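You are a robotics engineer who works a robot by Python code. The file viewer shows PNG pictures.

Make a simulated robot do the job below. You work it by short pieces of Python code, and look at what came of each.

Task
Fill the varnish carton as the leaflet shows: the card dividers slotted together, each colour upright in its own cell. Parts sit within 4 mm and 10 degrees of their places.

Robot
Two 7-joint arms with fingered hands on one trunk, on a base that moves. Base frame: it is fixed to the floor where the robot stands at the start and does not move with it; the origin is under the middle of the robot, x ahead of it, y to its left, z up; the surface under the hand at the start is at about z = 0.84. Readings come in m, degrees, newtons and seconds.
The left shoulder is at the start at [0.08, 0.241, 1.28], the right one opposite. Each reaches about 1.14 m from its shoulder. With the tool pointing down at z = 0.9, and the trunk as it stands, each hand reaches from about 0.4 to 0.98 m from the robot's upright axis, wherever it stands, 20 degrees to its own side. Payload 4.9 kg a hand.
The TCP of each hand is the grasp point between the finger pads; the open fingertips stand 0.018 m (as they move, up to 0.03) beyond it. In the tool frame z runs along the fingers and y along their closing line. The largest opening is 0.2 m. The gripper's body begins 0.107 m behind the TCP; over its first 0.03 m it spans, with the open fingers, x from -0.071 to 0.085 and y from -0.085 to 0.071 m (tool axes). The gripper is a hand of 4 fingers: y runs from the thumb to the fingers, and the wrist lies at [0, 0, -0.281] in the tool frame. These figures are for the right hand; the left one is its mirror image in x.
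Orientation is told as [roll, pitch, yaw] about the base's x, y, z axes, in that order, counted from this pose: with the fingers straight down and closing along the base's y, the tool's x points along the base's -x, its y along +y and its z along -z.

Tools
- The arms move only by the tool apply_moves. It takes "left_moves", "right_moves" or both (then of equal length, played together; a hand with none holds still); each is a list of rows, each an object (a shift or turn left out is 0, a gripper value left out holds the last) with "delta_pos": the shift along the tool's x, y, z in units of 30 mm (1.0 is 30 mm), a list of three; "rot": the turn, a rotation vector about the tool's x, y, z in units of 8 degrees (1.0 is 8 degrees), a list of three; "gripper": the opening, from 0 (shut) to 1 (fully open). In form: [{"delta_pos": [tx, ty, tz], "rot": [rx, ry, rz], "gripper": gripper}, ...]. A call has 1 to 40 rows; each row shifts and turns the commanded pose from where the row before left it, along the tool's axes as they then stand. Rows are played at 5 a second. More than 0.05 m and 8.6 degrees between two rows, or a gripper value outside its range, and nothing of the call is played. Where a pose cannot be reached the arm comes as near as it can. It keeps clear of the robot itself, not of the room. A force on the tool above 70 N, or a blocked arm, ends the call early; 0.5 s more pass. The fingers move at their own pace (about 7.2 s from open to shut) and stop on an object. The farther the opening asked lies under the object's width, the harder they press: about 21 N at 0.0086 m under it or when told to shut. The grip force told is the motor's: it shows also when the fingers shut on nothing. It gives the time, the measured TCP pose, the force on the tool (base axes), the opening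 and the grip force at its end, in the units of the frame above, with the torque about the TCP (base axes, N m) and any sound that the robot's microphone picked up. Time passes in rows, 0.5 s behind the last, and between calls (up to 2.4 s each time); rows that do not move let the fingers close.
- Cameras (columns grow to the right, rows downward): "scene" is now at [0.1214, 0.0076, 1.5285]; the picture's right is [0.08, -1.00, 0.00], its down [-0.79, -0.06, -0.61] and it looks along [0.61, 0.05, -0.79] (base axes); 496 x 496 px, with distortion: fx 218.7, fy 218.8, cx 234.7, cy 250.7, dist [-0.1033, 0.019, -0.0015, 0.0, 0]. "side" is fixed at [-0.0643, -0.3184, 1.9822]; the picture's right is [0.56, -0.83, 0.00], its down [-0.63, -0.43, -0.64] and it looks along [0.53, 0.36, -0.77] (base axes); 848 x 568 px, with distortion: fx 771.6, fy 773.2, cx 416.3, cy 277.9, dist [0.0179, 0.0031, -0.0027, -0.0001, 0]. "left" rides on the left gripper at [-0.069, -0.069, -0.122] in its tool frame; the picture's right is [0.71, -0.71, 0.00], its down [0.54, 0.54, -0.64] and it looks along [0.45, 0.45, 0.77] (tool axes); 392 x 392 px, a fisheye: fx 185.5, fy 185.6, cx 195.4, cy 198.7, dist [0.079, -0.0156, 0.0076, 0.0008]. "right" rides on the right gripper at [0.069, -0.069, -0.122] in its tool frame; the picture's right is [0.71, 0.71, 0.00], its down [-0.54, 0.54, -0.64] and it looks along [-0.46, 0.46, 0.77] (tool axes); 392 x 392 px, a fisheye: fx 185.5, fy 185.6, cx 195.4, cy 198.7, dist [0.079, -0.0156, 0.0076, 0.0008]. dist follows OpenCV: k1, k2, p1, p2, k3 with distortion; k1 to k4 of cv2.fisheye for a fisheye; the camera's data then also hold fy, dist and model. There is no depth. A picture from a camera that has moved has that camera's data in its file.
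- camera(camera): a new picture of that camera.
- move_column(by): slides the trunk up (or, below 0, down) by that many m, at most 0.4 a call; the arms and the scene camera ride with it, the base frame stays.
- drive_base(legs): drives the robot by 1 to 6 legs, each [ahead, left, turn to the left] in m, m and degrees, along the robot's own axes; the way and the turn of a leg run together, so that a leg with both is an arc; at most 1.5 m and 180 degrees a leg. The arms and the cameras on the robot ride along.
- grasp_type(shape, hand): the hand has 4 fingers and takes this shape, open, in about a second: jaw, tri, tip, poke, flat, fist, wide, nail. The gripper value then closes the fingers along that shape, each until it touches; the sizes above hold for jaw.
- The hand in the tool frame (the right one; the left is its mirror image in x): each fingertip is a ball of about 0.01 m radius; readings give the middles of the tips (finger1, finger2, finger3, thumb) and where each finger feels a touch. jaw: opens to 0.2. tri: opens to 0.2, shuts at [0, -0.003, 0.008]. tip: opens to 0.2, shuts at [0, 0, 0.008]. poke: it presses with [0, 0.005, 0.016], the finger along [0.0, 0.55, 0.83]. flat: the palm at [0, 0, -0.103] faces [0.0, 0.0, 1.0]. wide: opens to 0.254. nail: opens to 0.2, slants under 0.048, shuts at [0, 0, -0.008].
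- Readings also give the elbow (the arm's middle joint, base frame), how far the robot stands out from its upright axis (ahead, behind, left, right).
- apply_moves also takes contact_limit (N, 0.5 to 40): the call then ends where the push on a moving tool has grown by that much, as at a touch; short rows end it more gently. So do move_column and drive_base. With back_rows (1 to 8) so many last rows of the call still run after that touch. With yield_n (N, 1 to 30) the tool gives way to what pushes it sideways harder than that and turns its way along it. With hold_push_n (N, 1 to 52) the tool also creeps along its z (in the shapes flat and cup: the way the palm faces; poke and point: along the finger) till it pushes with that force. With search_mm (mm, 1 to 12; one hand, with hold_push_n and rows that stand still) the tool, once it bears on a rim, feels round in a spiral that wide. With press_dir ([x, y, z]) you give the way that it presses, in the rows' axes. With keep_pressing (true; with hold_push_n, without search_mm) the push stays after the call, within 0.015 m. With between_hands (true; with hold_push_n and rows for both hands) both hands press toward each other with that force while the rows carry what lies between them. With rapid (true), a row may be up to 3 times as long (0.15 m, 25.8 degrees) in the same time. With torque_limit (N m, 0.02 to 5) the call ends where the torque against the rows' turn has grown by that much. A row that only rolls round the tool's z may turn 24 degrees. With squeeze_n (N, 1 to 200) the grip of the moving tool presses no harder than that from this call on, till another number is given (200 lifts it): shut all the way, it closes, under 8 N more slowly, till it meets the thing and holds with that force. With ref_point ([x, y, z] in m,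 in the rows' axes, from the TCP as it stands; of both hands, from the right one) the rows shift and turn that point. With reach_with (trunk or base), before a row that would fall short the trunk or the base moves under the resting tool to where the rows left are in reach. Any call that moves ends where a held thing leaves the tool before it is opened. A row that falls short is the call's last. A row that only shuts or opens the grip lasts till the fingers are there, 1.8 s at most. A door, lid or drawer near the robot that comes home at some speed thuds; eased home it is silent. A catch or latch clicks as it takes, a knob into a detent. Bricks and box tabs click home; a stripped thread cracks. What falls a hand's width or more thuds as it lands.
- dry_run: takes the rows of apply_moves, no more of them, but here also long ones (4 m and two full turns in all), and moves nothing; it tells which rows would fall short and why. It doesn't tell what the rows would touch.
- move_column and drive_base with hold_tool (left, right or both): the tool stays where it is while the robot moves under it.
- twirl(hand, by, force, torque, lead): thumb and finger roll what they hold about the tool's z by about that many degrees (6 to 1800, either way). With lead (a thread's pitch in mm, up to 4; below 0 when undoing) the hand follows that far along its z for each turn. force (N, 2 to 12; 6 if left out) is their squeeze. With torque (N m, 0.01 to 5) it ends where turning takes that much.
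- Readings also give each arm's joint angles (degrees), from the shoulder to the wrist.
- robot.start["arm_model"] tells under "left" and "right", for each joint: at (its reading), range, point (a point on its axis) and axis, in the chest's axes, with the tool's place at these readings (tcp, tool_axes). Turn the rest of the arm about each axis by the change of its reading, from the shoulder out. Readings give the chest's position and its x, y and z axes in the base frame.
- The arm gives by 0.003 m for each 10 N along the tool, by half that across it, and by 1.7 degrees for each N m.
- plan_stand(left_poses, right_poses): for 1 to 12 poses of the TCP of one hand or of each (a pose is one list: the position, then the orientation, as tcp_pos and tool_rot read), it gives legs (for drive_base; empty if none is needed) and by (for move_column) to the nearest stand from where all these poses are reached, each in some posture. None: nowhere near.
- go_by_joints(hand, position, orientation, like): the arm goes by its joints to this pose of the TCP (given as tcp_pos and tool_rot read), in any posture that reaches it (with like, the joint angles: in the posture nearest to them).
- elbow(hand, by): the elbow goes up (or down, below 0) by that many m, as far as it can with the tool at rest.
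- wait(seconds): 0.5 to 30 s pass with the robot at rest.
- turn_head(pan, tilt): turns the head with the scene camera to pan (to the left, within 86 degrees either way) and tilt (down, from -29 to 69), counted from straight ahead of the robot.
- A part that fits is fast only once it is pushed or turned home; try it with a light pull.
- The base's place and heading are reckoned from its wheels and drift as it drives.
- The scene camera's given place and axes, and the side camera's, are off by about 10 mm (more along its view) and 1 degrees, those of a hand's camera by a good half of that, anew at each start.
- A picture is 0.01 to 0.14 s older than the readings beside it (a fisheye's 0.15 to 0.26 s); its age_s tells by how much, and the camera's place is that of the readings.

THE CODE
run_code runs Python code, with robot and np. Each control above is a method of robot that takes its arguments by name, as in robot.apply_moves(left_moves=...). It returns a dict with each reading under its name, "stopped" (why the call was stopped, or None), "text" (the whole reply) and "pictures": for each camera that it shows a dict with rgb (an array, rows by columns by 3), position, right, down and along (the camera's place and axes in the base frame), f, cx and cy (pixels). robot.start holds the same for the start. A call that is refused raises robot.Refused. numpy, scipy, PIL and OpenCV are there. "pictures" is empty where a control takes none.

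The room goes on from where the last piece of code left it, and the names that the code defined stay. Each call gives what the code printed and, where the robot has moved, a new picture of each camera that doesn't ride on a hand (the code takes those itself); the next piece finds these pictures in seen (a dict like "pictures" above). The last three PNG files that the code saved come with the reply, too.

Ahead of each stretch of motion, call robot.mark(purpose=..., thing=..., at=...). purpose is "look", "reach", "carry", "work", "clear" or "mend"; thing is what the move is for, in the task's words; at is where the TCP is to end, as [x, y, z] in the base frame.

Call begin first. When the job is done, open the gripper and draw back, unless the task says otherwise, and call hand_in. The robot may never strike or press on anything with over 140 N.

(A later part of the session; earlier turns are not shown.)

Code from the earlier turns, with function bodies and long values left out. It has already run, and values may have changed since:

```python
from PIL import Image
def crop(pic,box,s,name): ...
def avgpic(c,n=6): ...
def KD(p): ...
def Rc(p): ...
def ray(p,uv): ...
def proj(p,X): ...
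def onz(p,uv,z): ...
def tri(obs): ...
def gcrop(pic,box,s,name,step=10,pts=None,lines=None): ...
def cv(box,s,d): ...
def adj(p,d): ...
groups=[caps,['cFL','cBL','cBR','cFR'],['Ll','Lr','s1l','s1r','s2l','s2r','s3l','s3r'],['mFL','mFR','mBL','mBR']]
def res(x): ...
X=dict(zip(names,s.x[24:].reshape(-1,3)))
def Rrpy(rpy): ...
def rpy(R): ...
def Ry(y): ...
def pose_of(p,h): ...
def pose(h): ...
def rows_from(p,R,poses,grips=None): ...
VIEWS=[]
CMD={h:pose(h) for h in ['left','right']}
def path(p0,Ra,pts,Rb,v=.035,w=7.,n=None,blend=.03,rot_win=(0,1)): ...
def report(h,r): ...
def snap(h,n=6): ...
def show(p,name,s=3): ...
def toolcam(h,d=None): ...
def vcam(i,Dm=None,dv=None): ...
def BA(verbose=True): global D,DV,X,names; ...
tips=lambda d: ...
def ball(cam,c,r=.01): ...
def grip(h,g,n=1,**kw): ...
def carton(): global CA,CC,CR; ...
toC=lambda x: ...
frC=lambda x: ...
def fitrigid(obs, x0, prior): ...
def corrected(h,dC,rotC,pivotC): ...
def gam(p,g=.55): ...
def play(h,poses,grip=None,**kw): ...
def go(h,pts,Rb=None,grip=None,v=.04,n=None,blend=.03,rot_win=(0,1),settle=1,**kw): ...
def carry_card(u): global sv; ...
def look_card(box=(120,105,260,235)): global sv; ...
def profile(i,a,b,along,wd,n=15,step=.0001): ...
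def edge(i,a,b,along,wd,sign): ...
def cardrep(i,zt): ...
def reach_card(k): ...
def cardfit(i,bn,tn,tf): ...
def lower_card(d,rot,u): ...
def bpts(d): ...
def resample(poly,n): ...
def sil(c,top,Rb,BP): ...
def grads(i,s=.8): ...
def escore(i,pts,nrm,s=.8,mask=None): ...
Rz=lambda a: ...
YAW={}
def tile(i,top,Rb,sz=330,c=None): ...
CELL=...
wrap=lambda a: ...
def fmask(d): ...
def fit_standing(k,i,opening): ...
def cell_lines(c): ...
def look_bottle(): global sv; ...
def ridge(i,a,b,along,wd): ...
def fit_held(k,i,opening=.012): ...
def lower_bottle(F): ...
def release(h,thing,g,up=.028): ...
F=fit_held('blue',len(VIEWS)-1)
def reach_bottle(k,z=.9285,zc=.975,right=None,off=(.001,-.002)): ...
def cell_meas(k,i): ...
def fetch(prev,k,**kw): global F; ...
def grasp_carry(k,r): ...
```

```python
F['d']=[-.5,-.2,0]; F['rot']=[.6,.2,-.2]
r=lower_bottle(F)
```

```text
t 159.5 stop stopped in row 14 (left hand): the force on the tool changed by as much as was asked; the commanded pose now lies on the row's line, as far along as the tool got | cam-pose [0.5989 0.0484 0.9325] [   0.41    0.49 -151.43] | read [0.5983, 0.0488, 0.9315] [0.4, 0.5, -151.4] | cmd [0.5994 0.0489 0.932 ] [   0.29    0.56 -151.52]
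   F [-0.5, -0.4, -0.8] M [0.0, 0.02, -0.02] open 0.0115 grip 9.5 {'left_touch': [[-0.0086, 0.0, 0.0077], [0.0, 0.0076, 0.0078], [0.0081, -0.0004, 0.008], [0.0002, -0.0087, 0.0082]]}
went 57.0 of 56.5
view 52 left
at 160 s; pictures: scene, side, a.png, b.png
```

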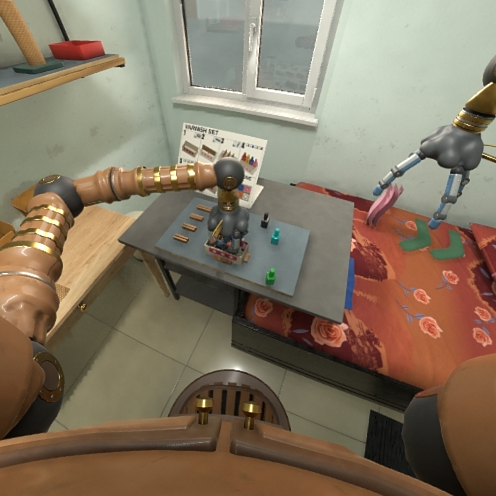

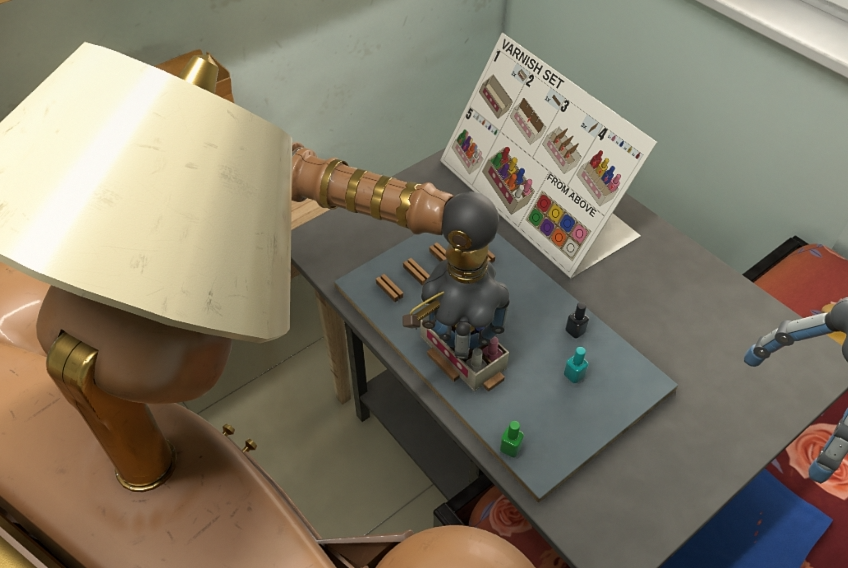

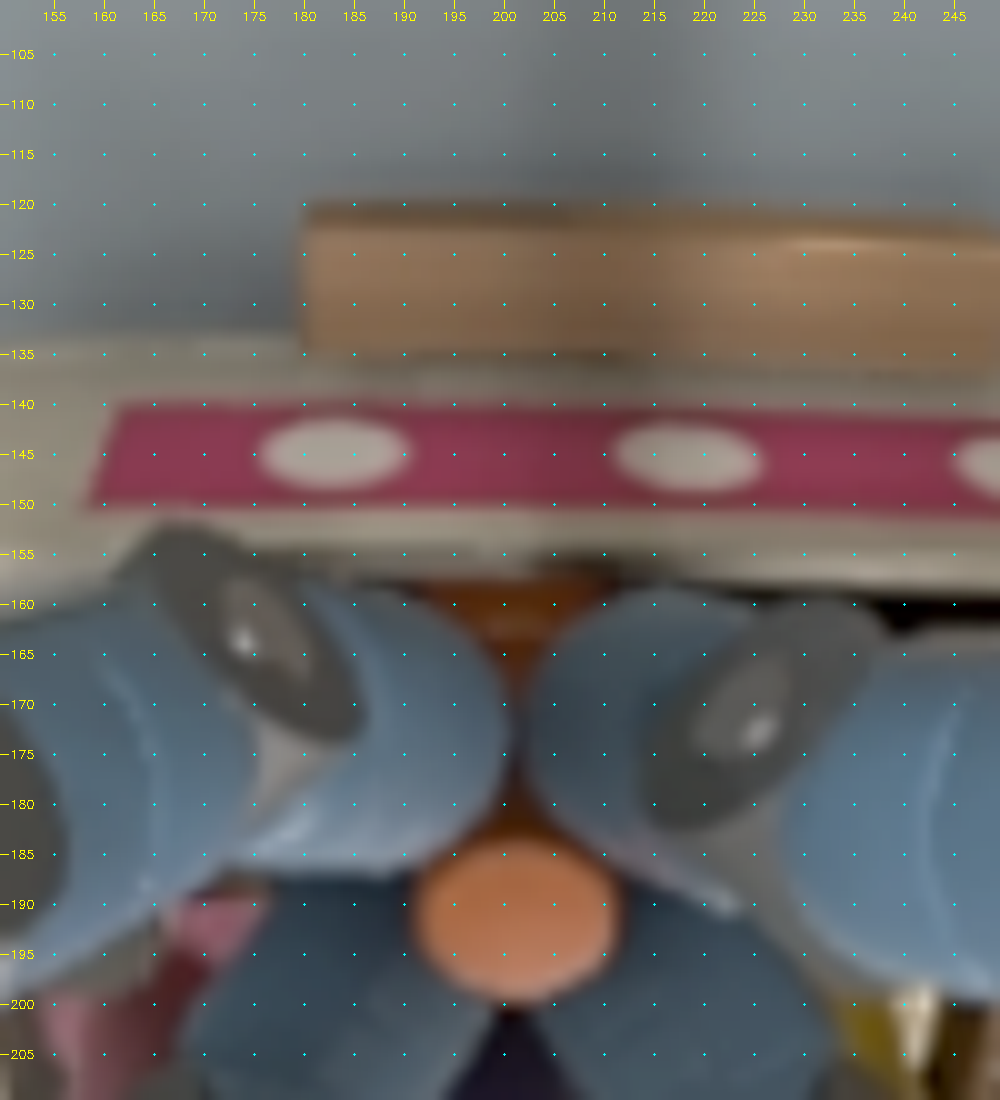

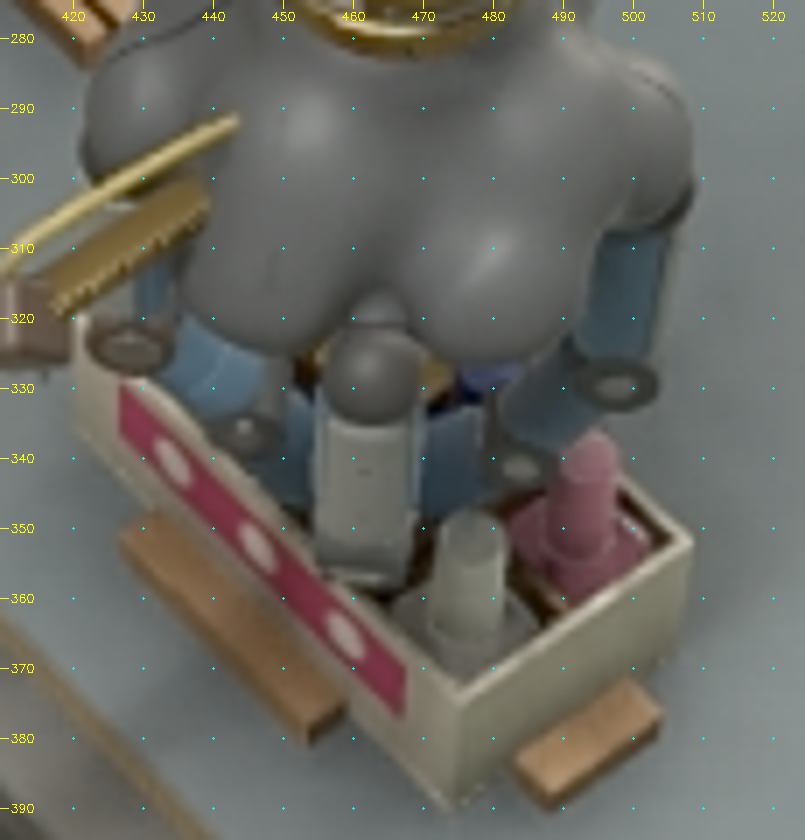

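```python
r=fetch('orange','purple',off=(.0008,-.002))
```

```text
t 161.4 stop None | cam-pose [0.5991 0.048  0.9612] [   0.39    0.59 -151.34] | read [0.5992, 0.0486, 0.9604] [0.4, 0.6, -151.4] | cmd [0.5994 0.0489 0.96  ] [   0.29    0.56 -151.52]
   F [0.8, 0.2, 0.9] M [-0.01, 0.01, -0.02] open 0.0198 grip 0.0 {}
t 163.0 stop None | cam-pose [0.7082 0.0503 0.9312] [  -0.1     0.23 -143.58] | read [0.7057, 0.0509, 0.9305] [-0.1, 0.2, -143.5] | cmd [0.7074 0.0498 0.9285] [   0.     0.  -143.5]
   F [0.1, 0.4, -0.1] M [0.03, 0.0, 0.0] open 0.0369 grip 0.1 {}
view 53 left
standing fit [ 1.23 -1.32 -0.14  0.  ] yaw 81.5 cap-tcp [-0.3  0.2 -2.6]
t 165.0 stop None | cam-pose [0.7082 0.0501 0.9284] [  -0.1     0.26 -143.46] | read [0.7064, 0.0512, 0.9292] [-0.1, 0.2, -143.5] | cmd [0.7072 0.05   0.9266] [   0.     0.  -143.5]
   F [-0.1, -0.1, 0.0] M [-0.01, 0.01, 0.01] open 0.0098 grip 7.3 {'left_touch': [[-0.0078, -0.0005, 0.0089], [0.0001, 0.0092, 0.0097], [0.0076, -0.0005, 0.0081], [-0.0005, -0.0076, 0.009]]}
t 167.4 stop None | cam-pose [0.6107 0.081  0.9903] [  -0.07    0.01 -151.53] | read [0.6098, 0.0825, 0.9887] [-0.1, 0.0, -151.6] | cmd [0.6108 0.0826 0.989 ] [   0.      0.   -151.85]
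   F [0.2, -0.1, -0.9] M [-0.04, 0.02, -0.03] open 0.0084 grip 7.1 {'left_touch': [[-0.008, -0.0002, 0.0092], [0.0001, 0.008, 0.0084], [0.0073, -0.0003, 0.0077], [0.0004, -0.0077, 0.0093]]}
view 54 left
u lines [[-34.0, -34.1], [1.1, 1.2]] front rim [-34.2 -33.9 -34.3]
held [ 0.37  1.    0.37 -0.19  1.98 -1.12] top [-15.9 -15.3  85.5] bottom [-18.5 -15.6  11.5] yaw -2.8 | cell -16.4 -16.2 -0.3
{'d': array([ 2. , -0.6,  0. ]), 'rot': array([ 0.2, -2. ,  2.5]), 'pivot': array([-18.5, -15.6,  11.5])}
at 167 s; pictures: scene, side, b.png, c.png, d2.png
```

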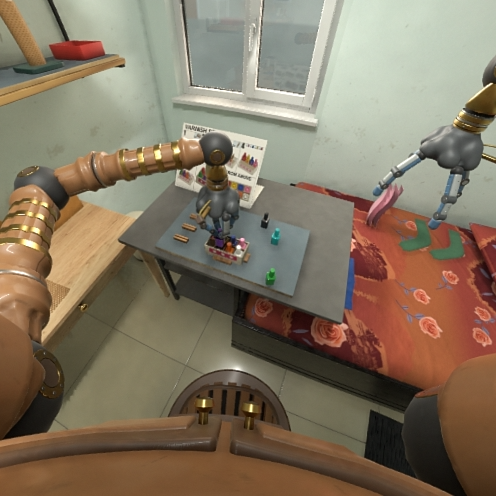

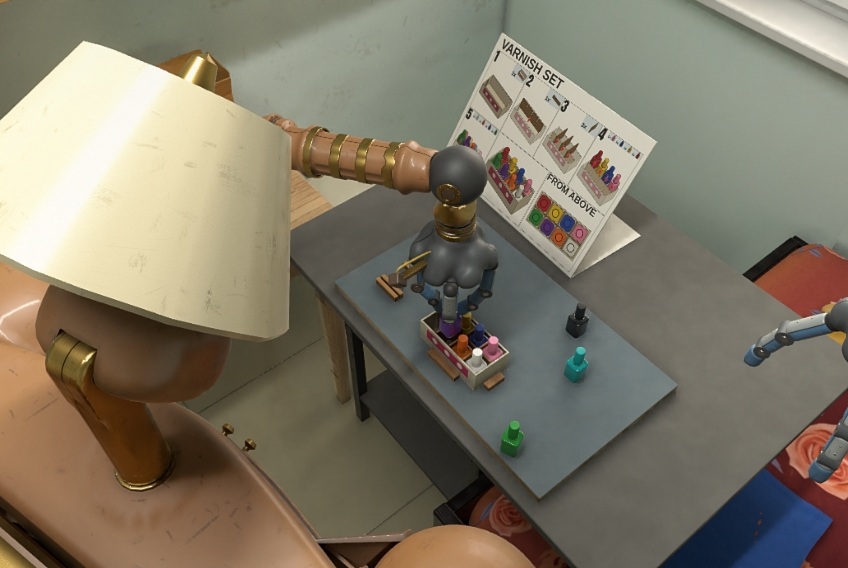

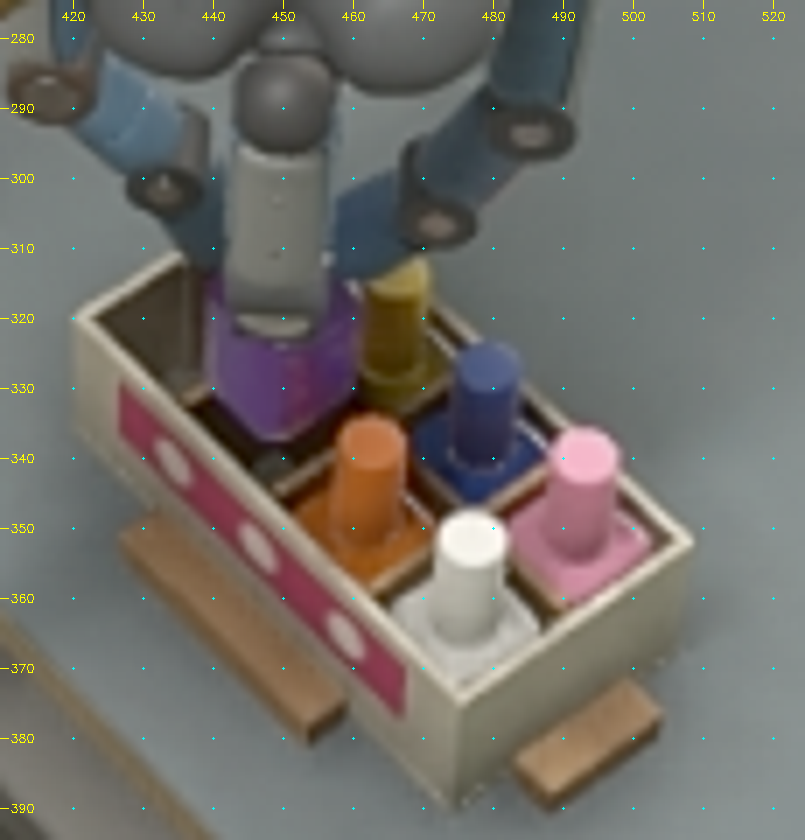

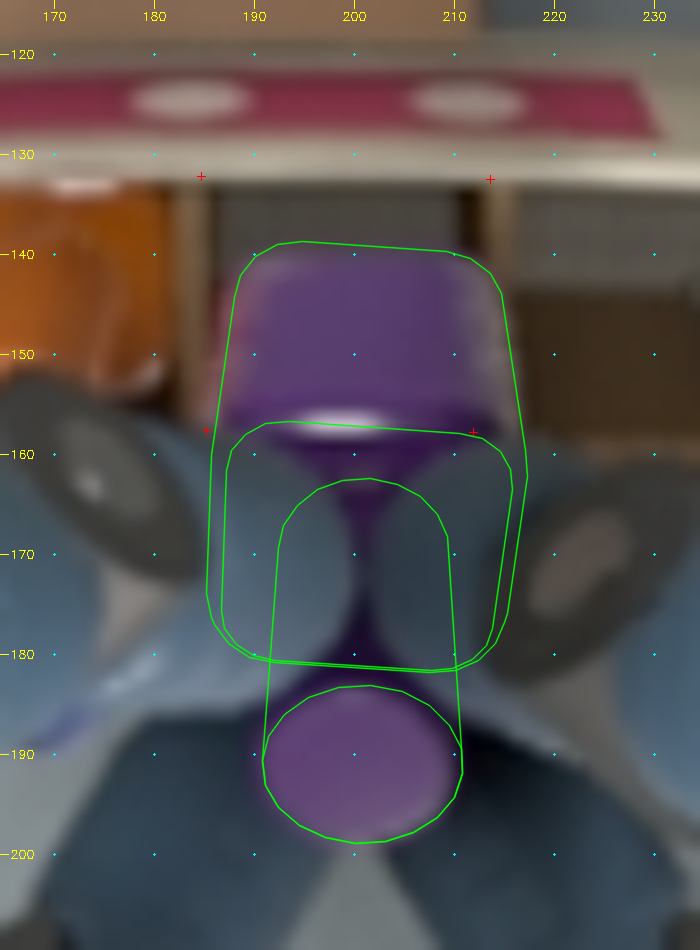

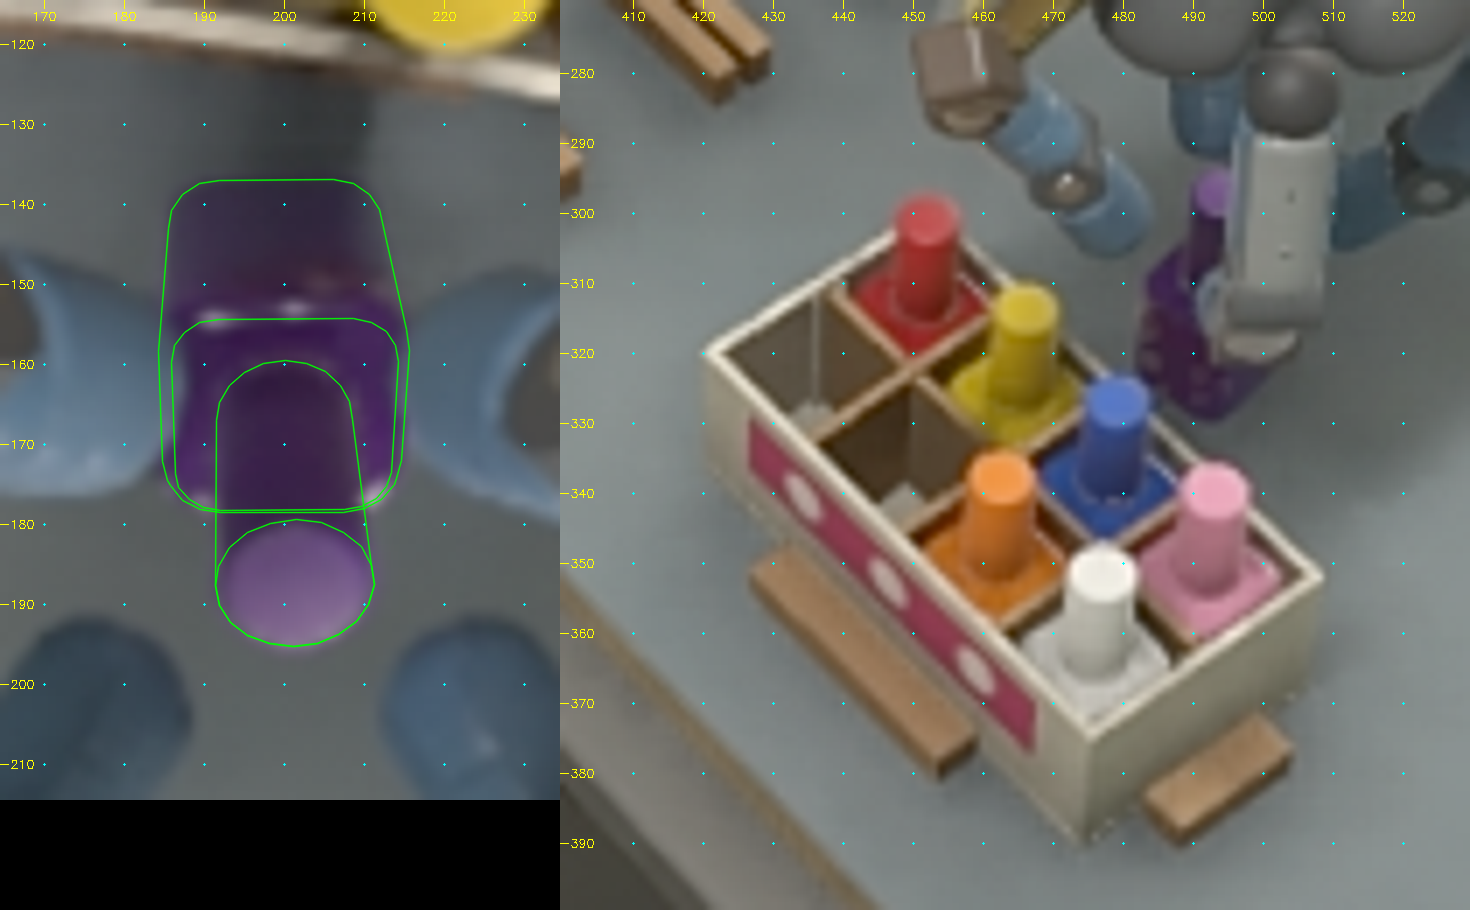

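```python
F['d']=[.9,-.4,0]; F['rot']=[.2,-1.3,1.0]
r=lower_bottle(F)
```

```text
t 171.0 stop stopped in row 15 (left hand): the force on the tool changed by as much as was asked; the commanded pose now lies on the row's line, as far along as the tool got | cam-pose [0.611  0.0845 0.9329] [   1.     -0.65 -150.74] | read [0.6092, 0.083, 0.9336] [1.0, -0.6, -150.7] | cmd [0.6104 0.0835 0.9333] [   1.05   -0.79 -150.85]
   F [-0.3, 0.2, 0.7] M [-0.01, -0.03, 0.02] open 0.0088 grip 8.0 {'left_touch': [[-0.0082, -0.0004, 0.0088], [0.0002, 0.0094, 0.0092], [0.0081, 0.0003, 0.0084], [0.0, -0.0075, 0.0092]]}
went 55.7 of 59.0
view 55 left
at 171 s; pictures: scene, side, a.png, b.png
```

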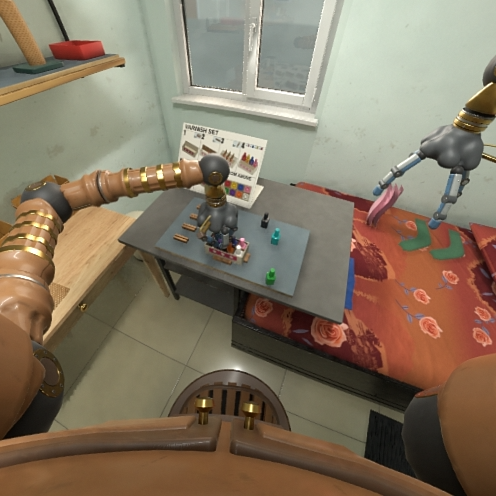

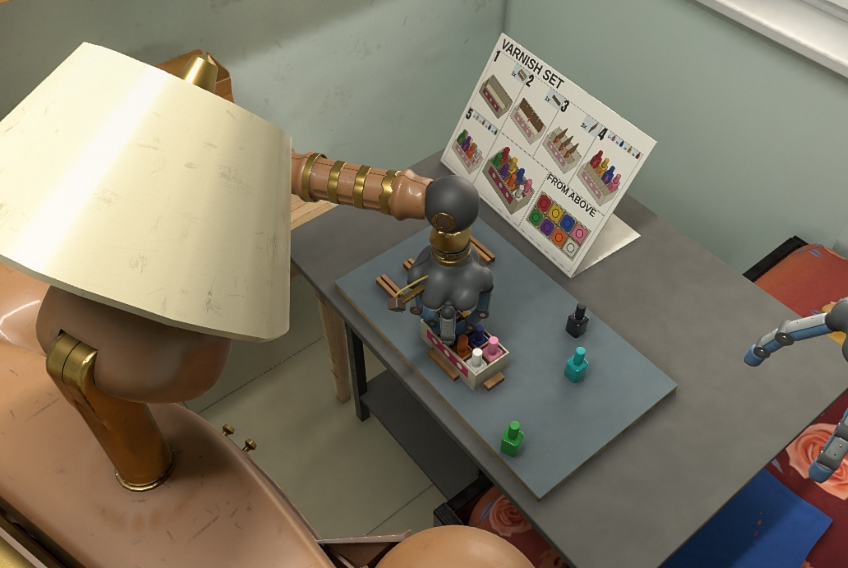

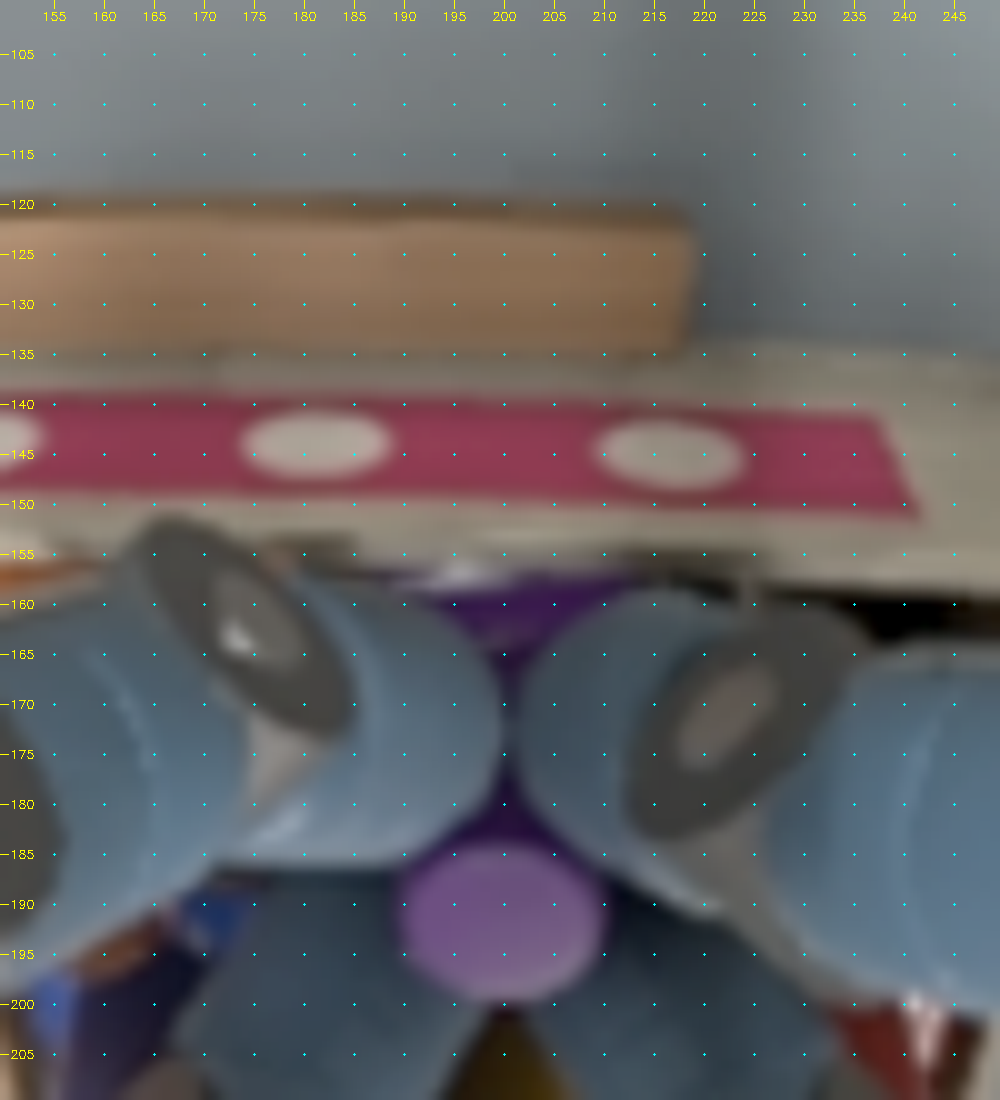

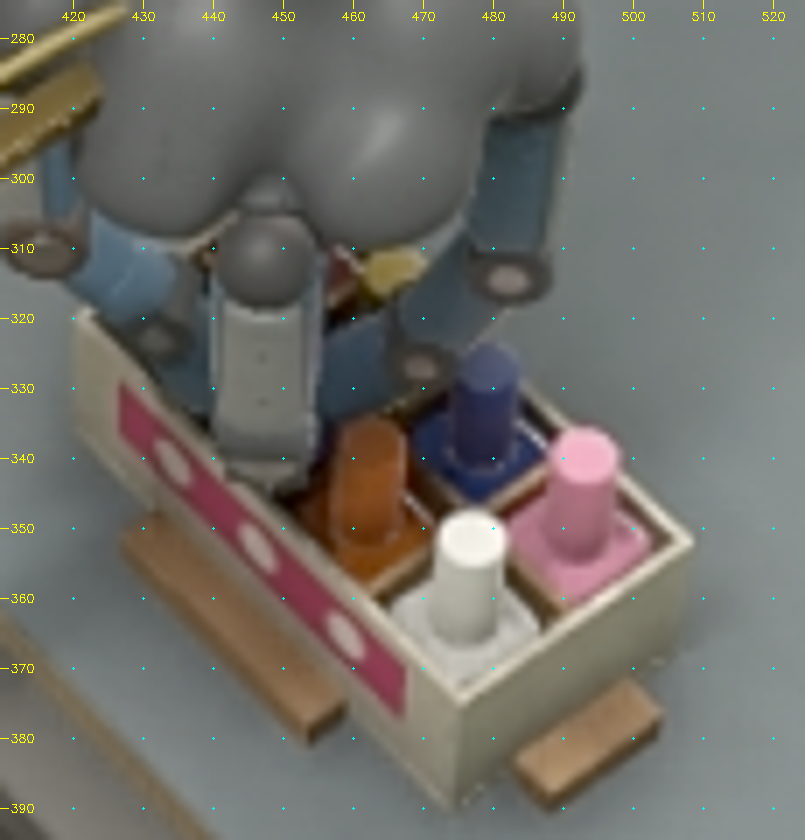

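```python
r=fetch('purple','green',off=(0,-.0012))
```

```text
t 173.1 stop None | cam-pose [0.6108 0.0827 0.9597] [   0.99   -0.53 -150.81] | read [0.61, 0.0819, 0.9601] [1.0, -0.6, -150.7] | cmd [0.6104 0.0835 0.9613] [   1.05   -0.79 -150.85]
   F [0.3, 0.3, -0.1] M [-0.06, 0.0, 0.0] open 0.0222 grip 0.1 {}
t 175.5 stop None | cam-pose [ 0.5088 -0.1012  0.9263] [   0.16    0.1  -128.18] | read [0.5062, -0.0993, 0.9267] [0.0, 0.1, -128.1] | cmd [ 0.5087 -0.1021  0.9285] [   0.    0. -128.]
   F [-0.2, 0.6, 0.0] M [-0.01, -0.02, -0.04] open 0.039 grip 0.1 {}
view 56 left
standing fit [-1.59 -2.27 -0.68  0.34] yaw 8.0 cap-tcp [-1.6 -1.9  1.7]
t 177.6 stop None | cam-pose [ 0.5084 -0.1022  0.9276] [   0.17   -0.   -128.07] | read [0.5068, -0.1019, 0.9288] [0.0, 0.1, -128.1] | cmd [ 0.5074 -0.1037  0.9302] [   0.    0. -128.]
   F [1.1, -0.4, 0.6] M [-0.01, 0.03, -0.05] open 0.0109 grip 6.6 {'left_touch': [[-0.0087, 0.0002, 0.0088], [-0.0003, 0.0074, 0.009], [0.0079, -0.0006, 0.008], [0.0003, -0.0075, 0.0088]]}
t 180.7 stop None | cam-pose [0.6215 0.1186 0.9889] [  -0.07    0.01 -152.33] | read [0.6206, 0.1175, 0.9891] [0.0, 0.0, -152.3] | cmd [0.6213 0.1167 0.989 ] [   0.      0.   -152.36]
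   F [-1.1, -0.9, -1.4] M [-0.01, 0.01, 0.02] open 0.0103 grip 10.1 {'left_touch': [[-0.0087, 0.0, 0.0081], [-0.0001, 0.0081, 0.0092], [0.0078, -0.0006, 0.0079], [-0.0003, -0.0082, 0.009]]}
view 57 left
u lines [[-72.1, -72.2], [-37.0, -37.1]] front rim [-35.3 -35.4 -35.7]
held [ 0.1   0.87  0.44 -0.37 -0.35  0.13] top [-55.3 -16.2  84.2] bottom [-54.9 -16.7  10.1] yaw 0.1 | cell -54.6 -17.3 -0.2
{'d': array([ 0.3, -0.6,  0. ]), 'rot': array([ 0.4,  0.4, -0.4]), 'pivot': array([-54.9, -16.7,  10.1])}
at 181 s; pictures: scene, side, b.png, c.png, d2.png
```

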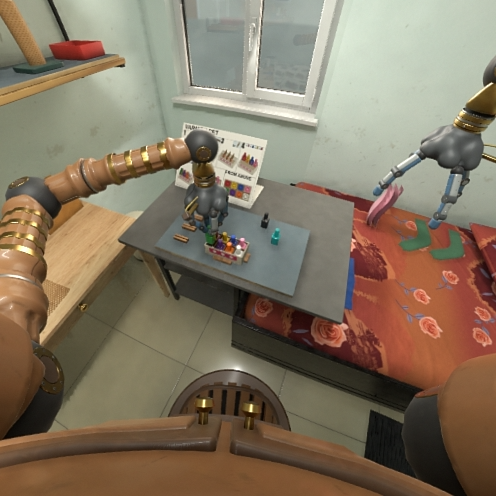

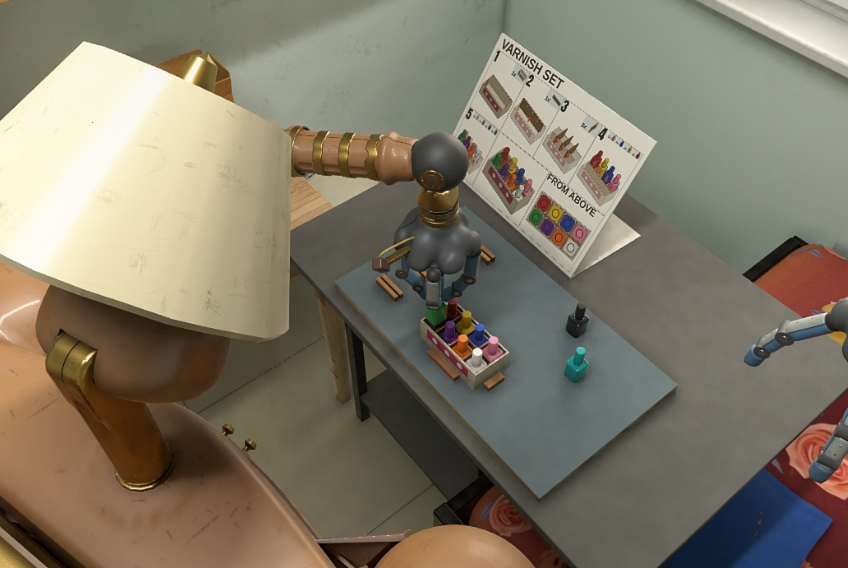

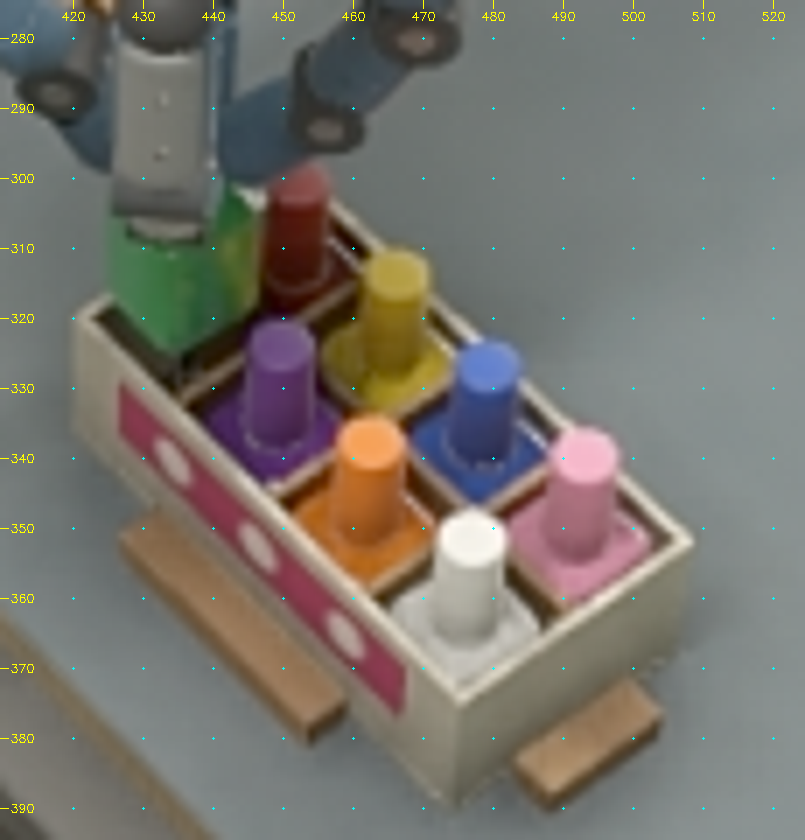

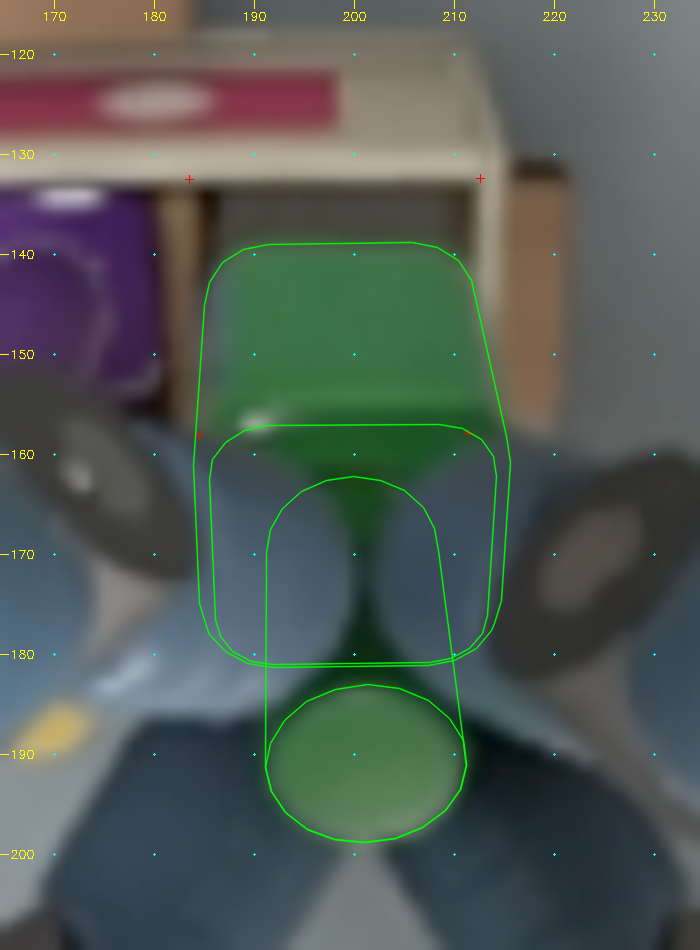

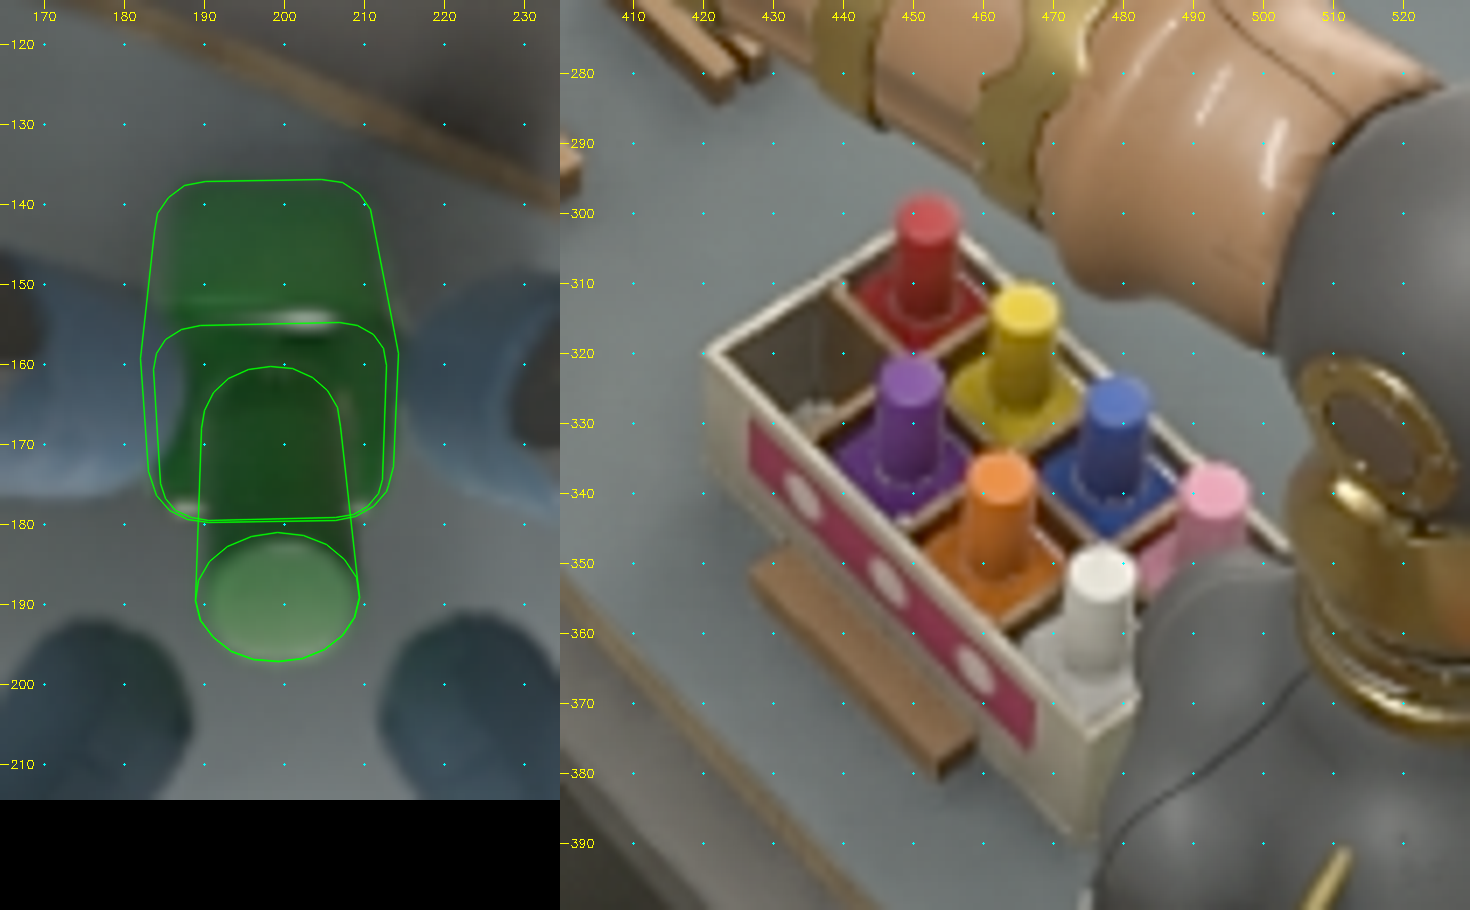

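```python
F['d']=[.3,-.4,0]
r=lower_bottle(F)
```

```text
t 184.3 stop stopped in row 15 (left hand): the force on the tool changed by as much as was asked; the commanded pose now lies on the row's line, as far along as the tool got | cam-pose [0.6214 0.1166 0.9325] [   0.23    0.54 -152.86] | read [0.6189, 0.1161, 0.9316] [0.0, 0.4, -152.8] | cmd [0.6202 0.1163 0.9321] [   0.      0.51 -152.75]
   F [-0.6, 0.4, -1.3] M [-0.03, 0.0, -0.04] open 0.0106 grip 10.1 {'left_touch': [[-0.0081, 0.0001, 0.0079], [-0.0001, 0.0081, 0.0095], [0.0083, -0.0005, 0.0088], [-0.0001, -0.0076, 0.0078]]}
went 56.9 of 57.6
view 58 left
at 184 s; pictures: scene, side, a.png, b.png
```

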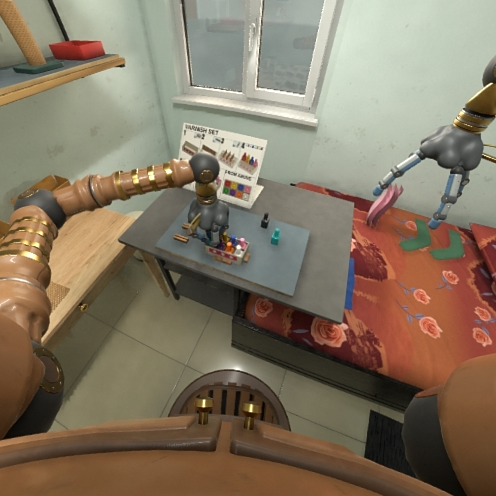

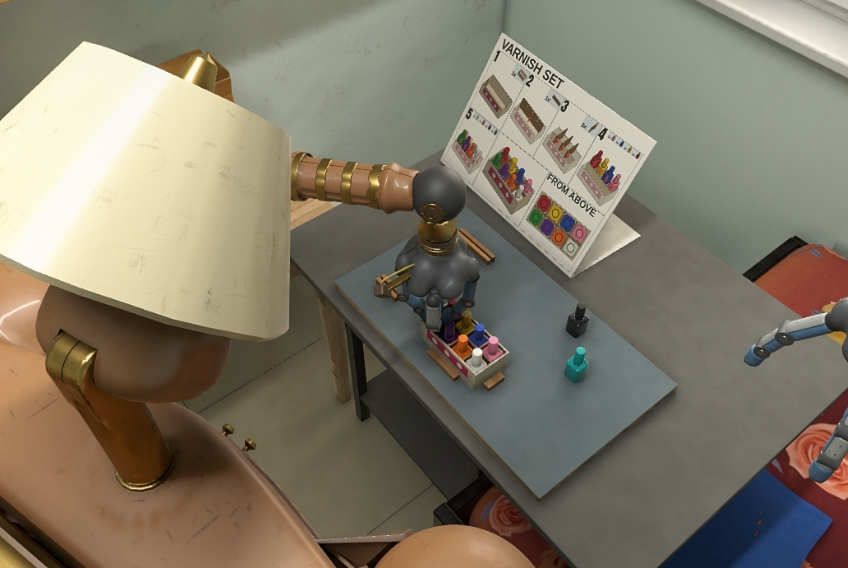

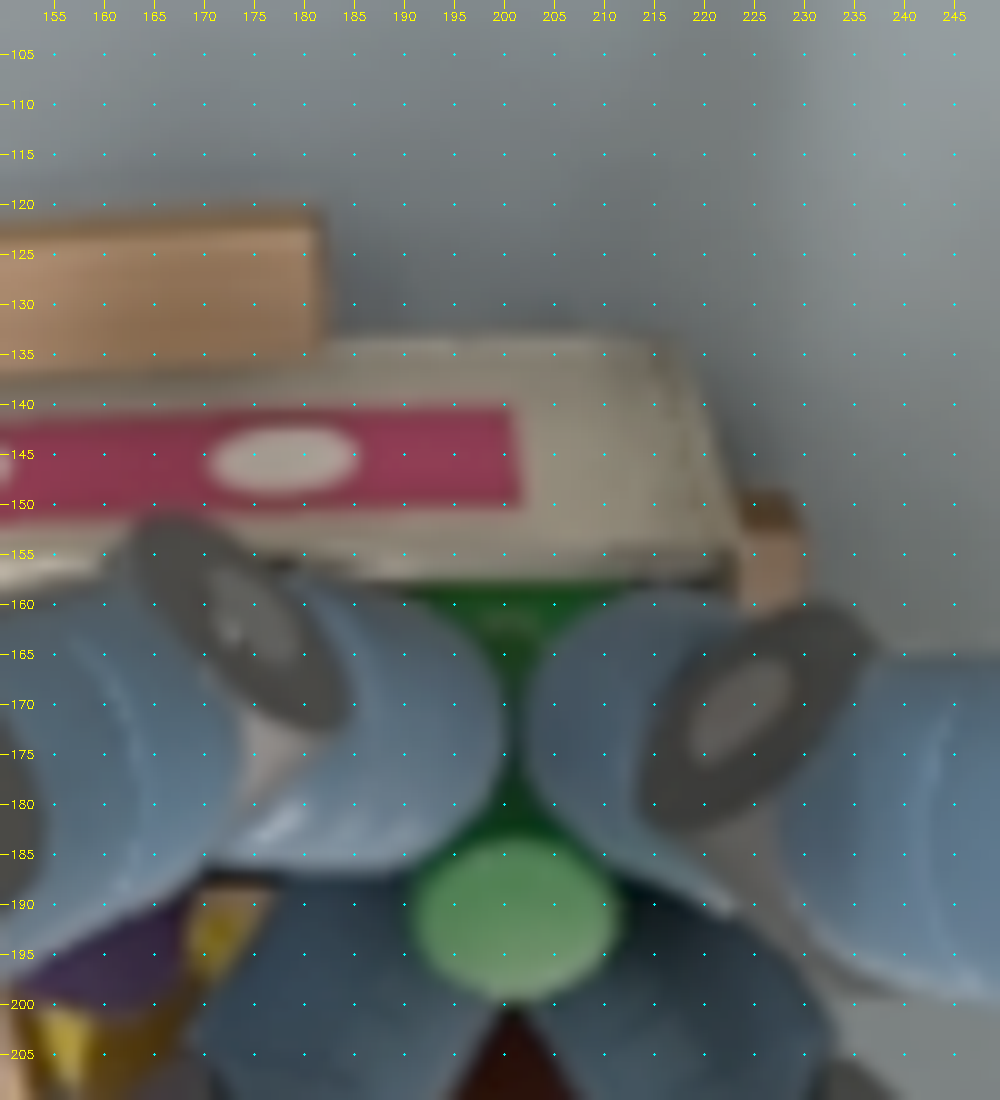

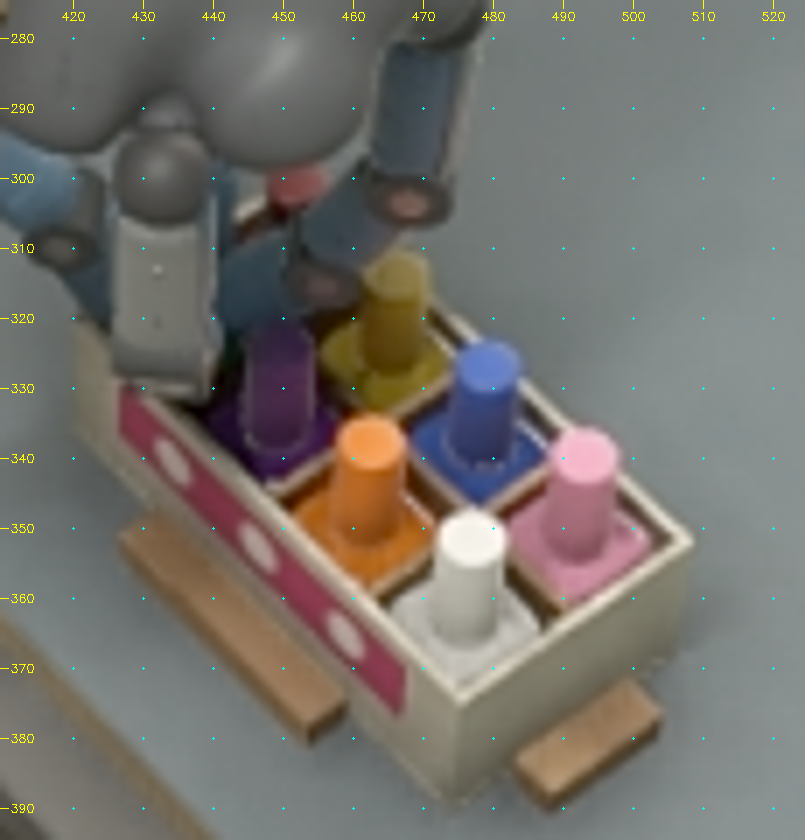

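```python
p,R=CMD['left']; T=np.array([.633,.16,1.11])
robot.mark(purpose='clear',thing='green varnish bottle',at=T.tolist())
ps=[(p,R)]+path(p,R,[[p[0],p[1],1.01],T],R,n=11,blend=.04); ps+=[ps[-1]]
r=play('left',ps,[.105 if q[0][2]<.985 else 1.0 for q in ps])
v=snap('left',12); iv=len(VIEWS)-1
exp={k:frC([CELL[k][0]/1000,CELL[k][1]/1000,.0265]) for k in CELL}
uv=proj(vcam(iv),list(exp.values())); print(uv)
b=(int(uv[:,0].min())-25,int(uv[:,1].min())-35,int(uv[:,0].max())+25,int(uv[:,1].max())+20); print(b)
gcrop(gam(v,.85),b,11,'a.png',pts=np.r_[uv,proj(vcam(iv),[X[k] for k in groups[1]])])
sv=avgpic('side',12); gcrop(gam(sv,.85),(410,285,520,395),9,'b.png',pts=proj(vcam(0),list(exp.values())+[X[k] for k in groups[1]]))
```

```text
t 188.2 stop None | cam-pose [0.6325 0.1598 1.1103] [   0.15    0.57 -152.78] | read [0.6318, 0.1608, 1.1094] [0.0, 0.4, -152.8] | cmd [0.633 0.16  1.11 ] [   0.      0.51 -152.75]
   F [0.3, -0.5, 0.2] M [0.02, 0.02, 0.02] open 0.2 grip 0.0 {}
view 59 left
[[170.7522 142.1883]
 [150.158  143.1094]
 [130.3107 144.3432]
 [111.5983 145.8255]
 [169.0391 121.9195]
 [147.2724 123.1508]
 [126.3863 124.8495]
 [106.8074 126.9139]]
(81, 86, 195, 165)
at 188 s; pictures: scene, side, a.png, b.png
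```

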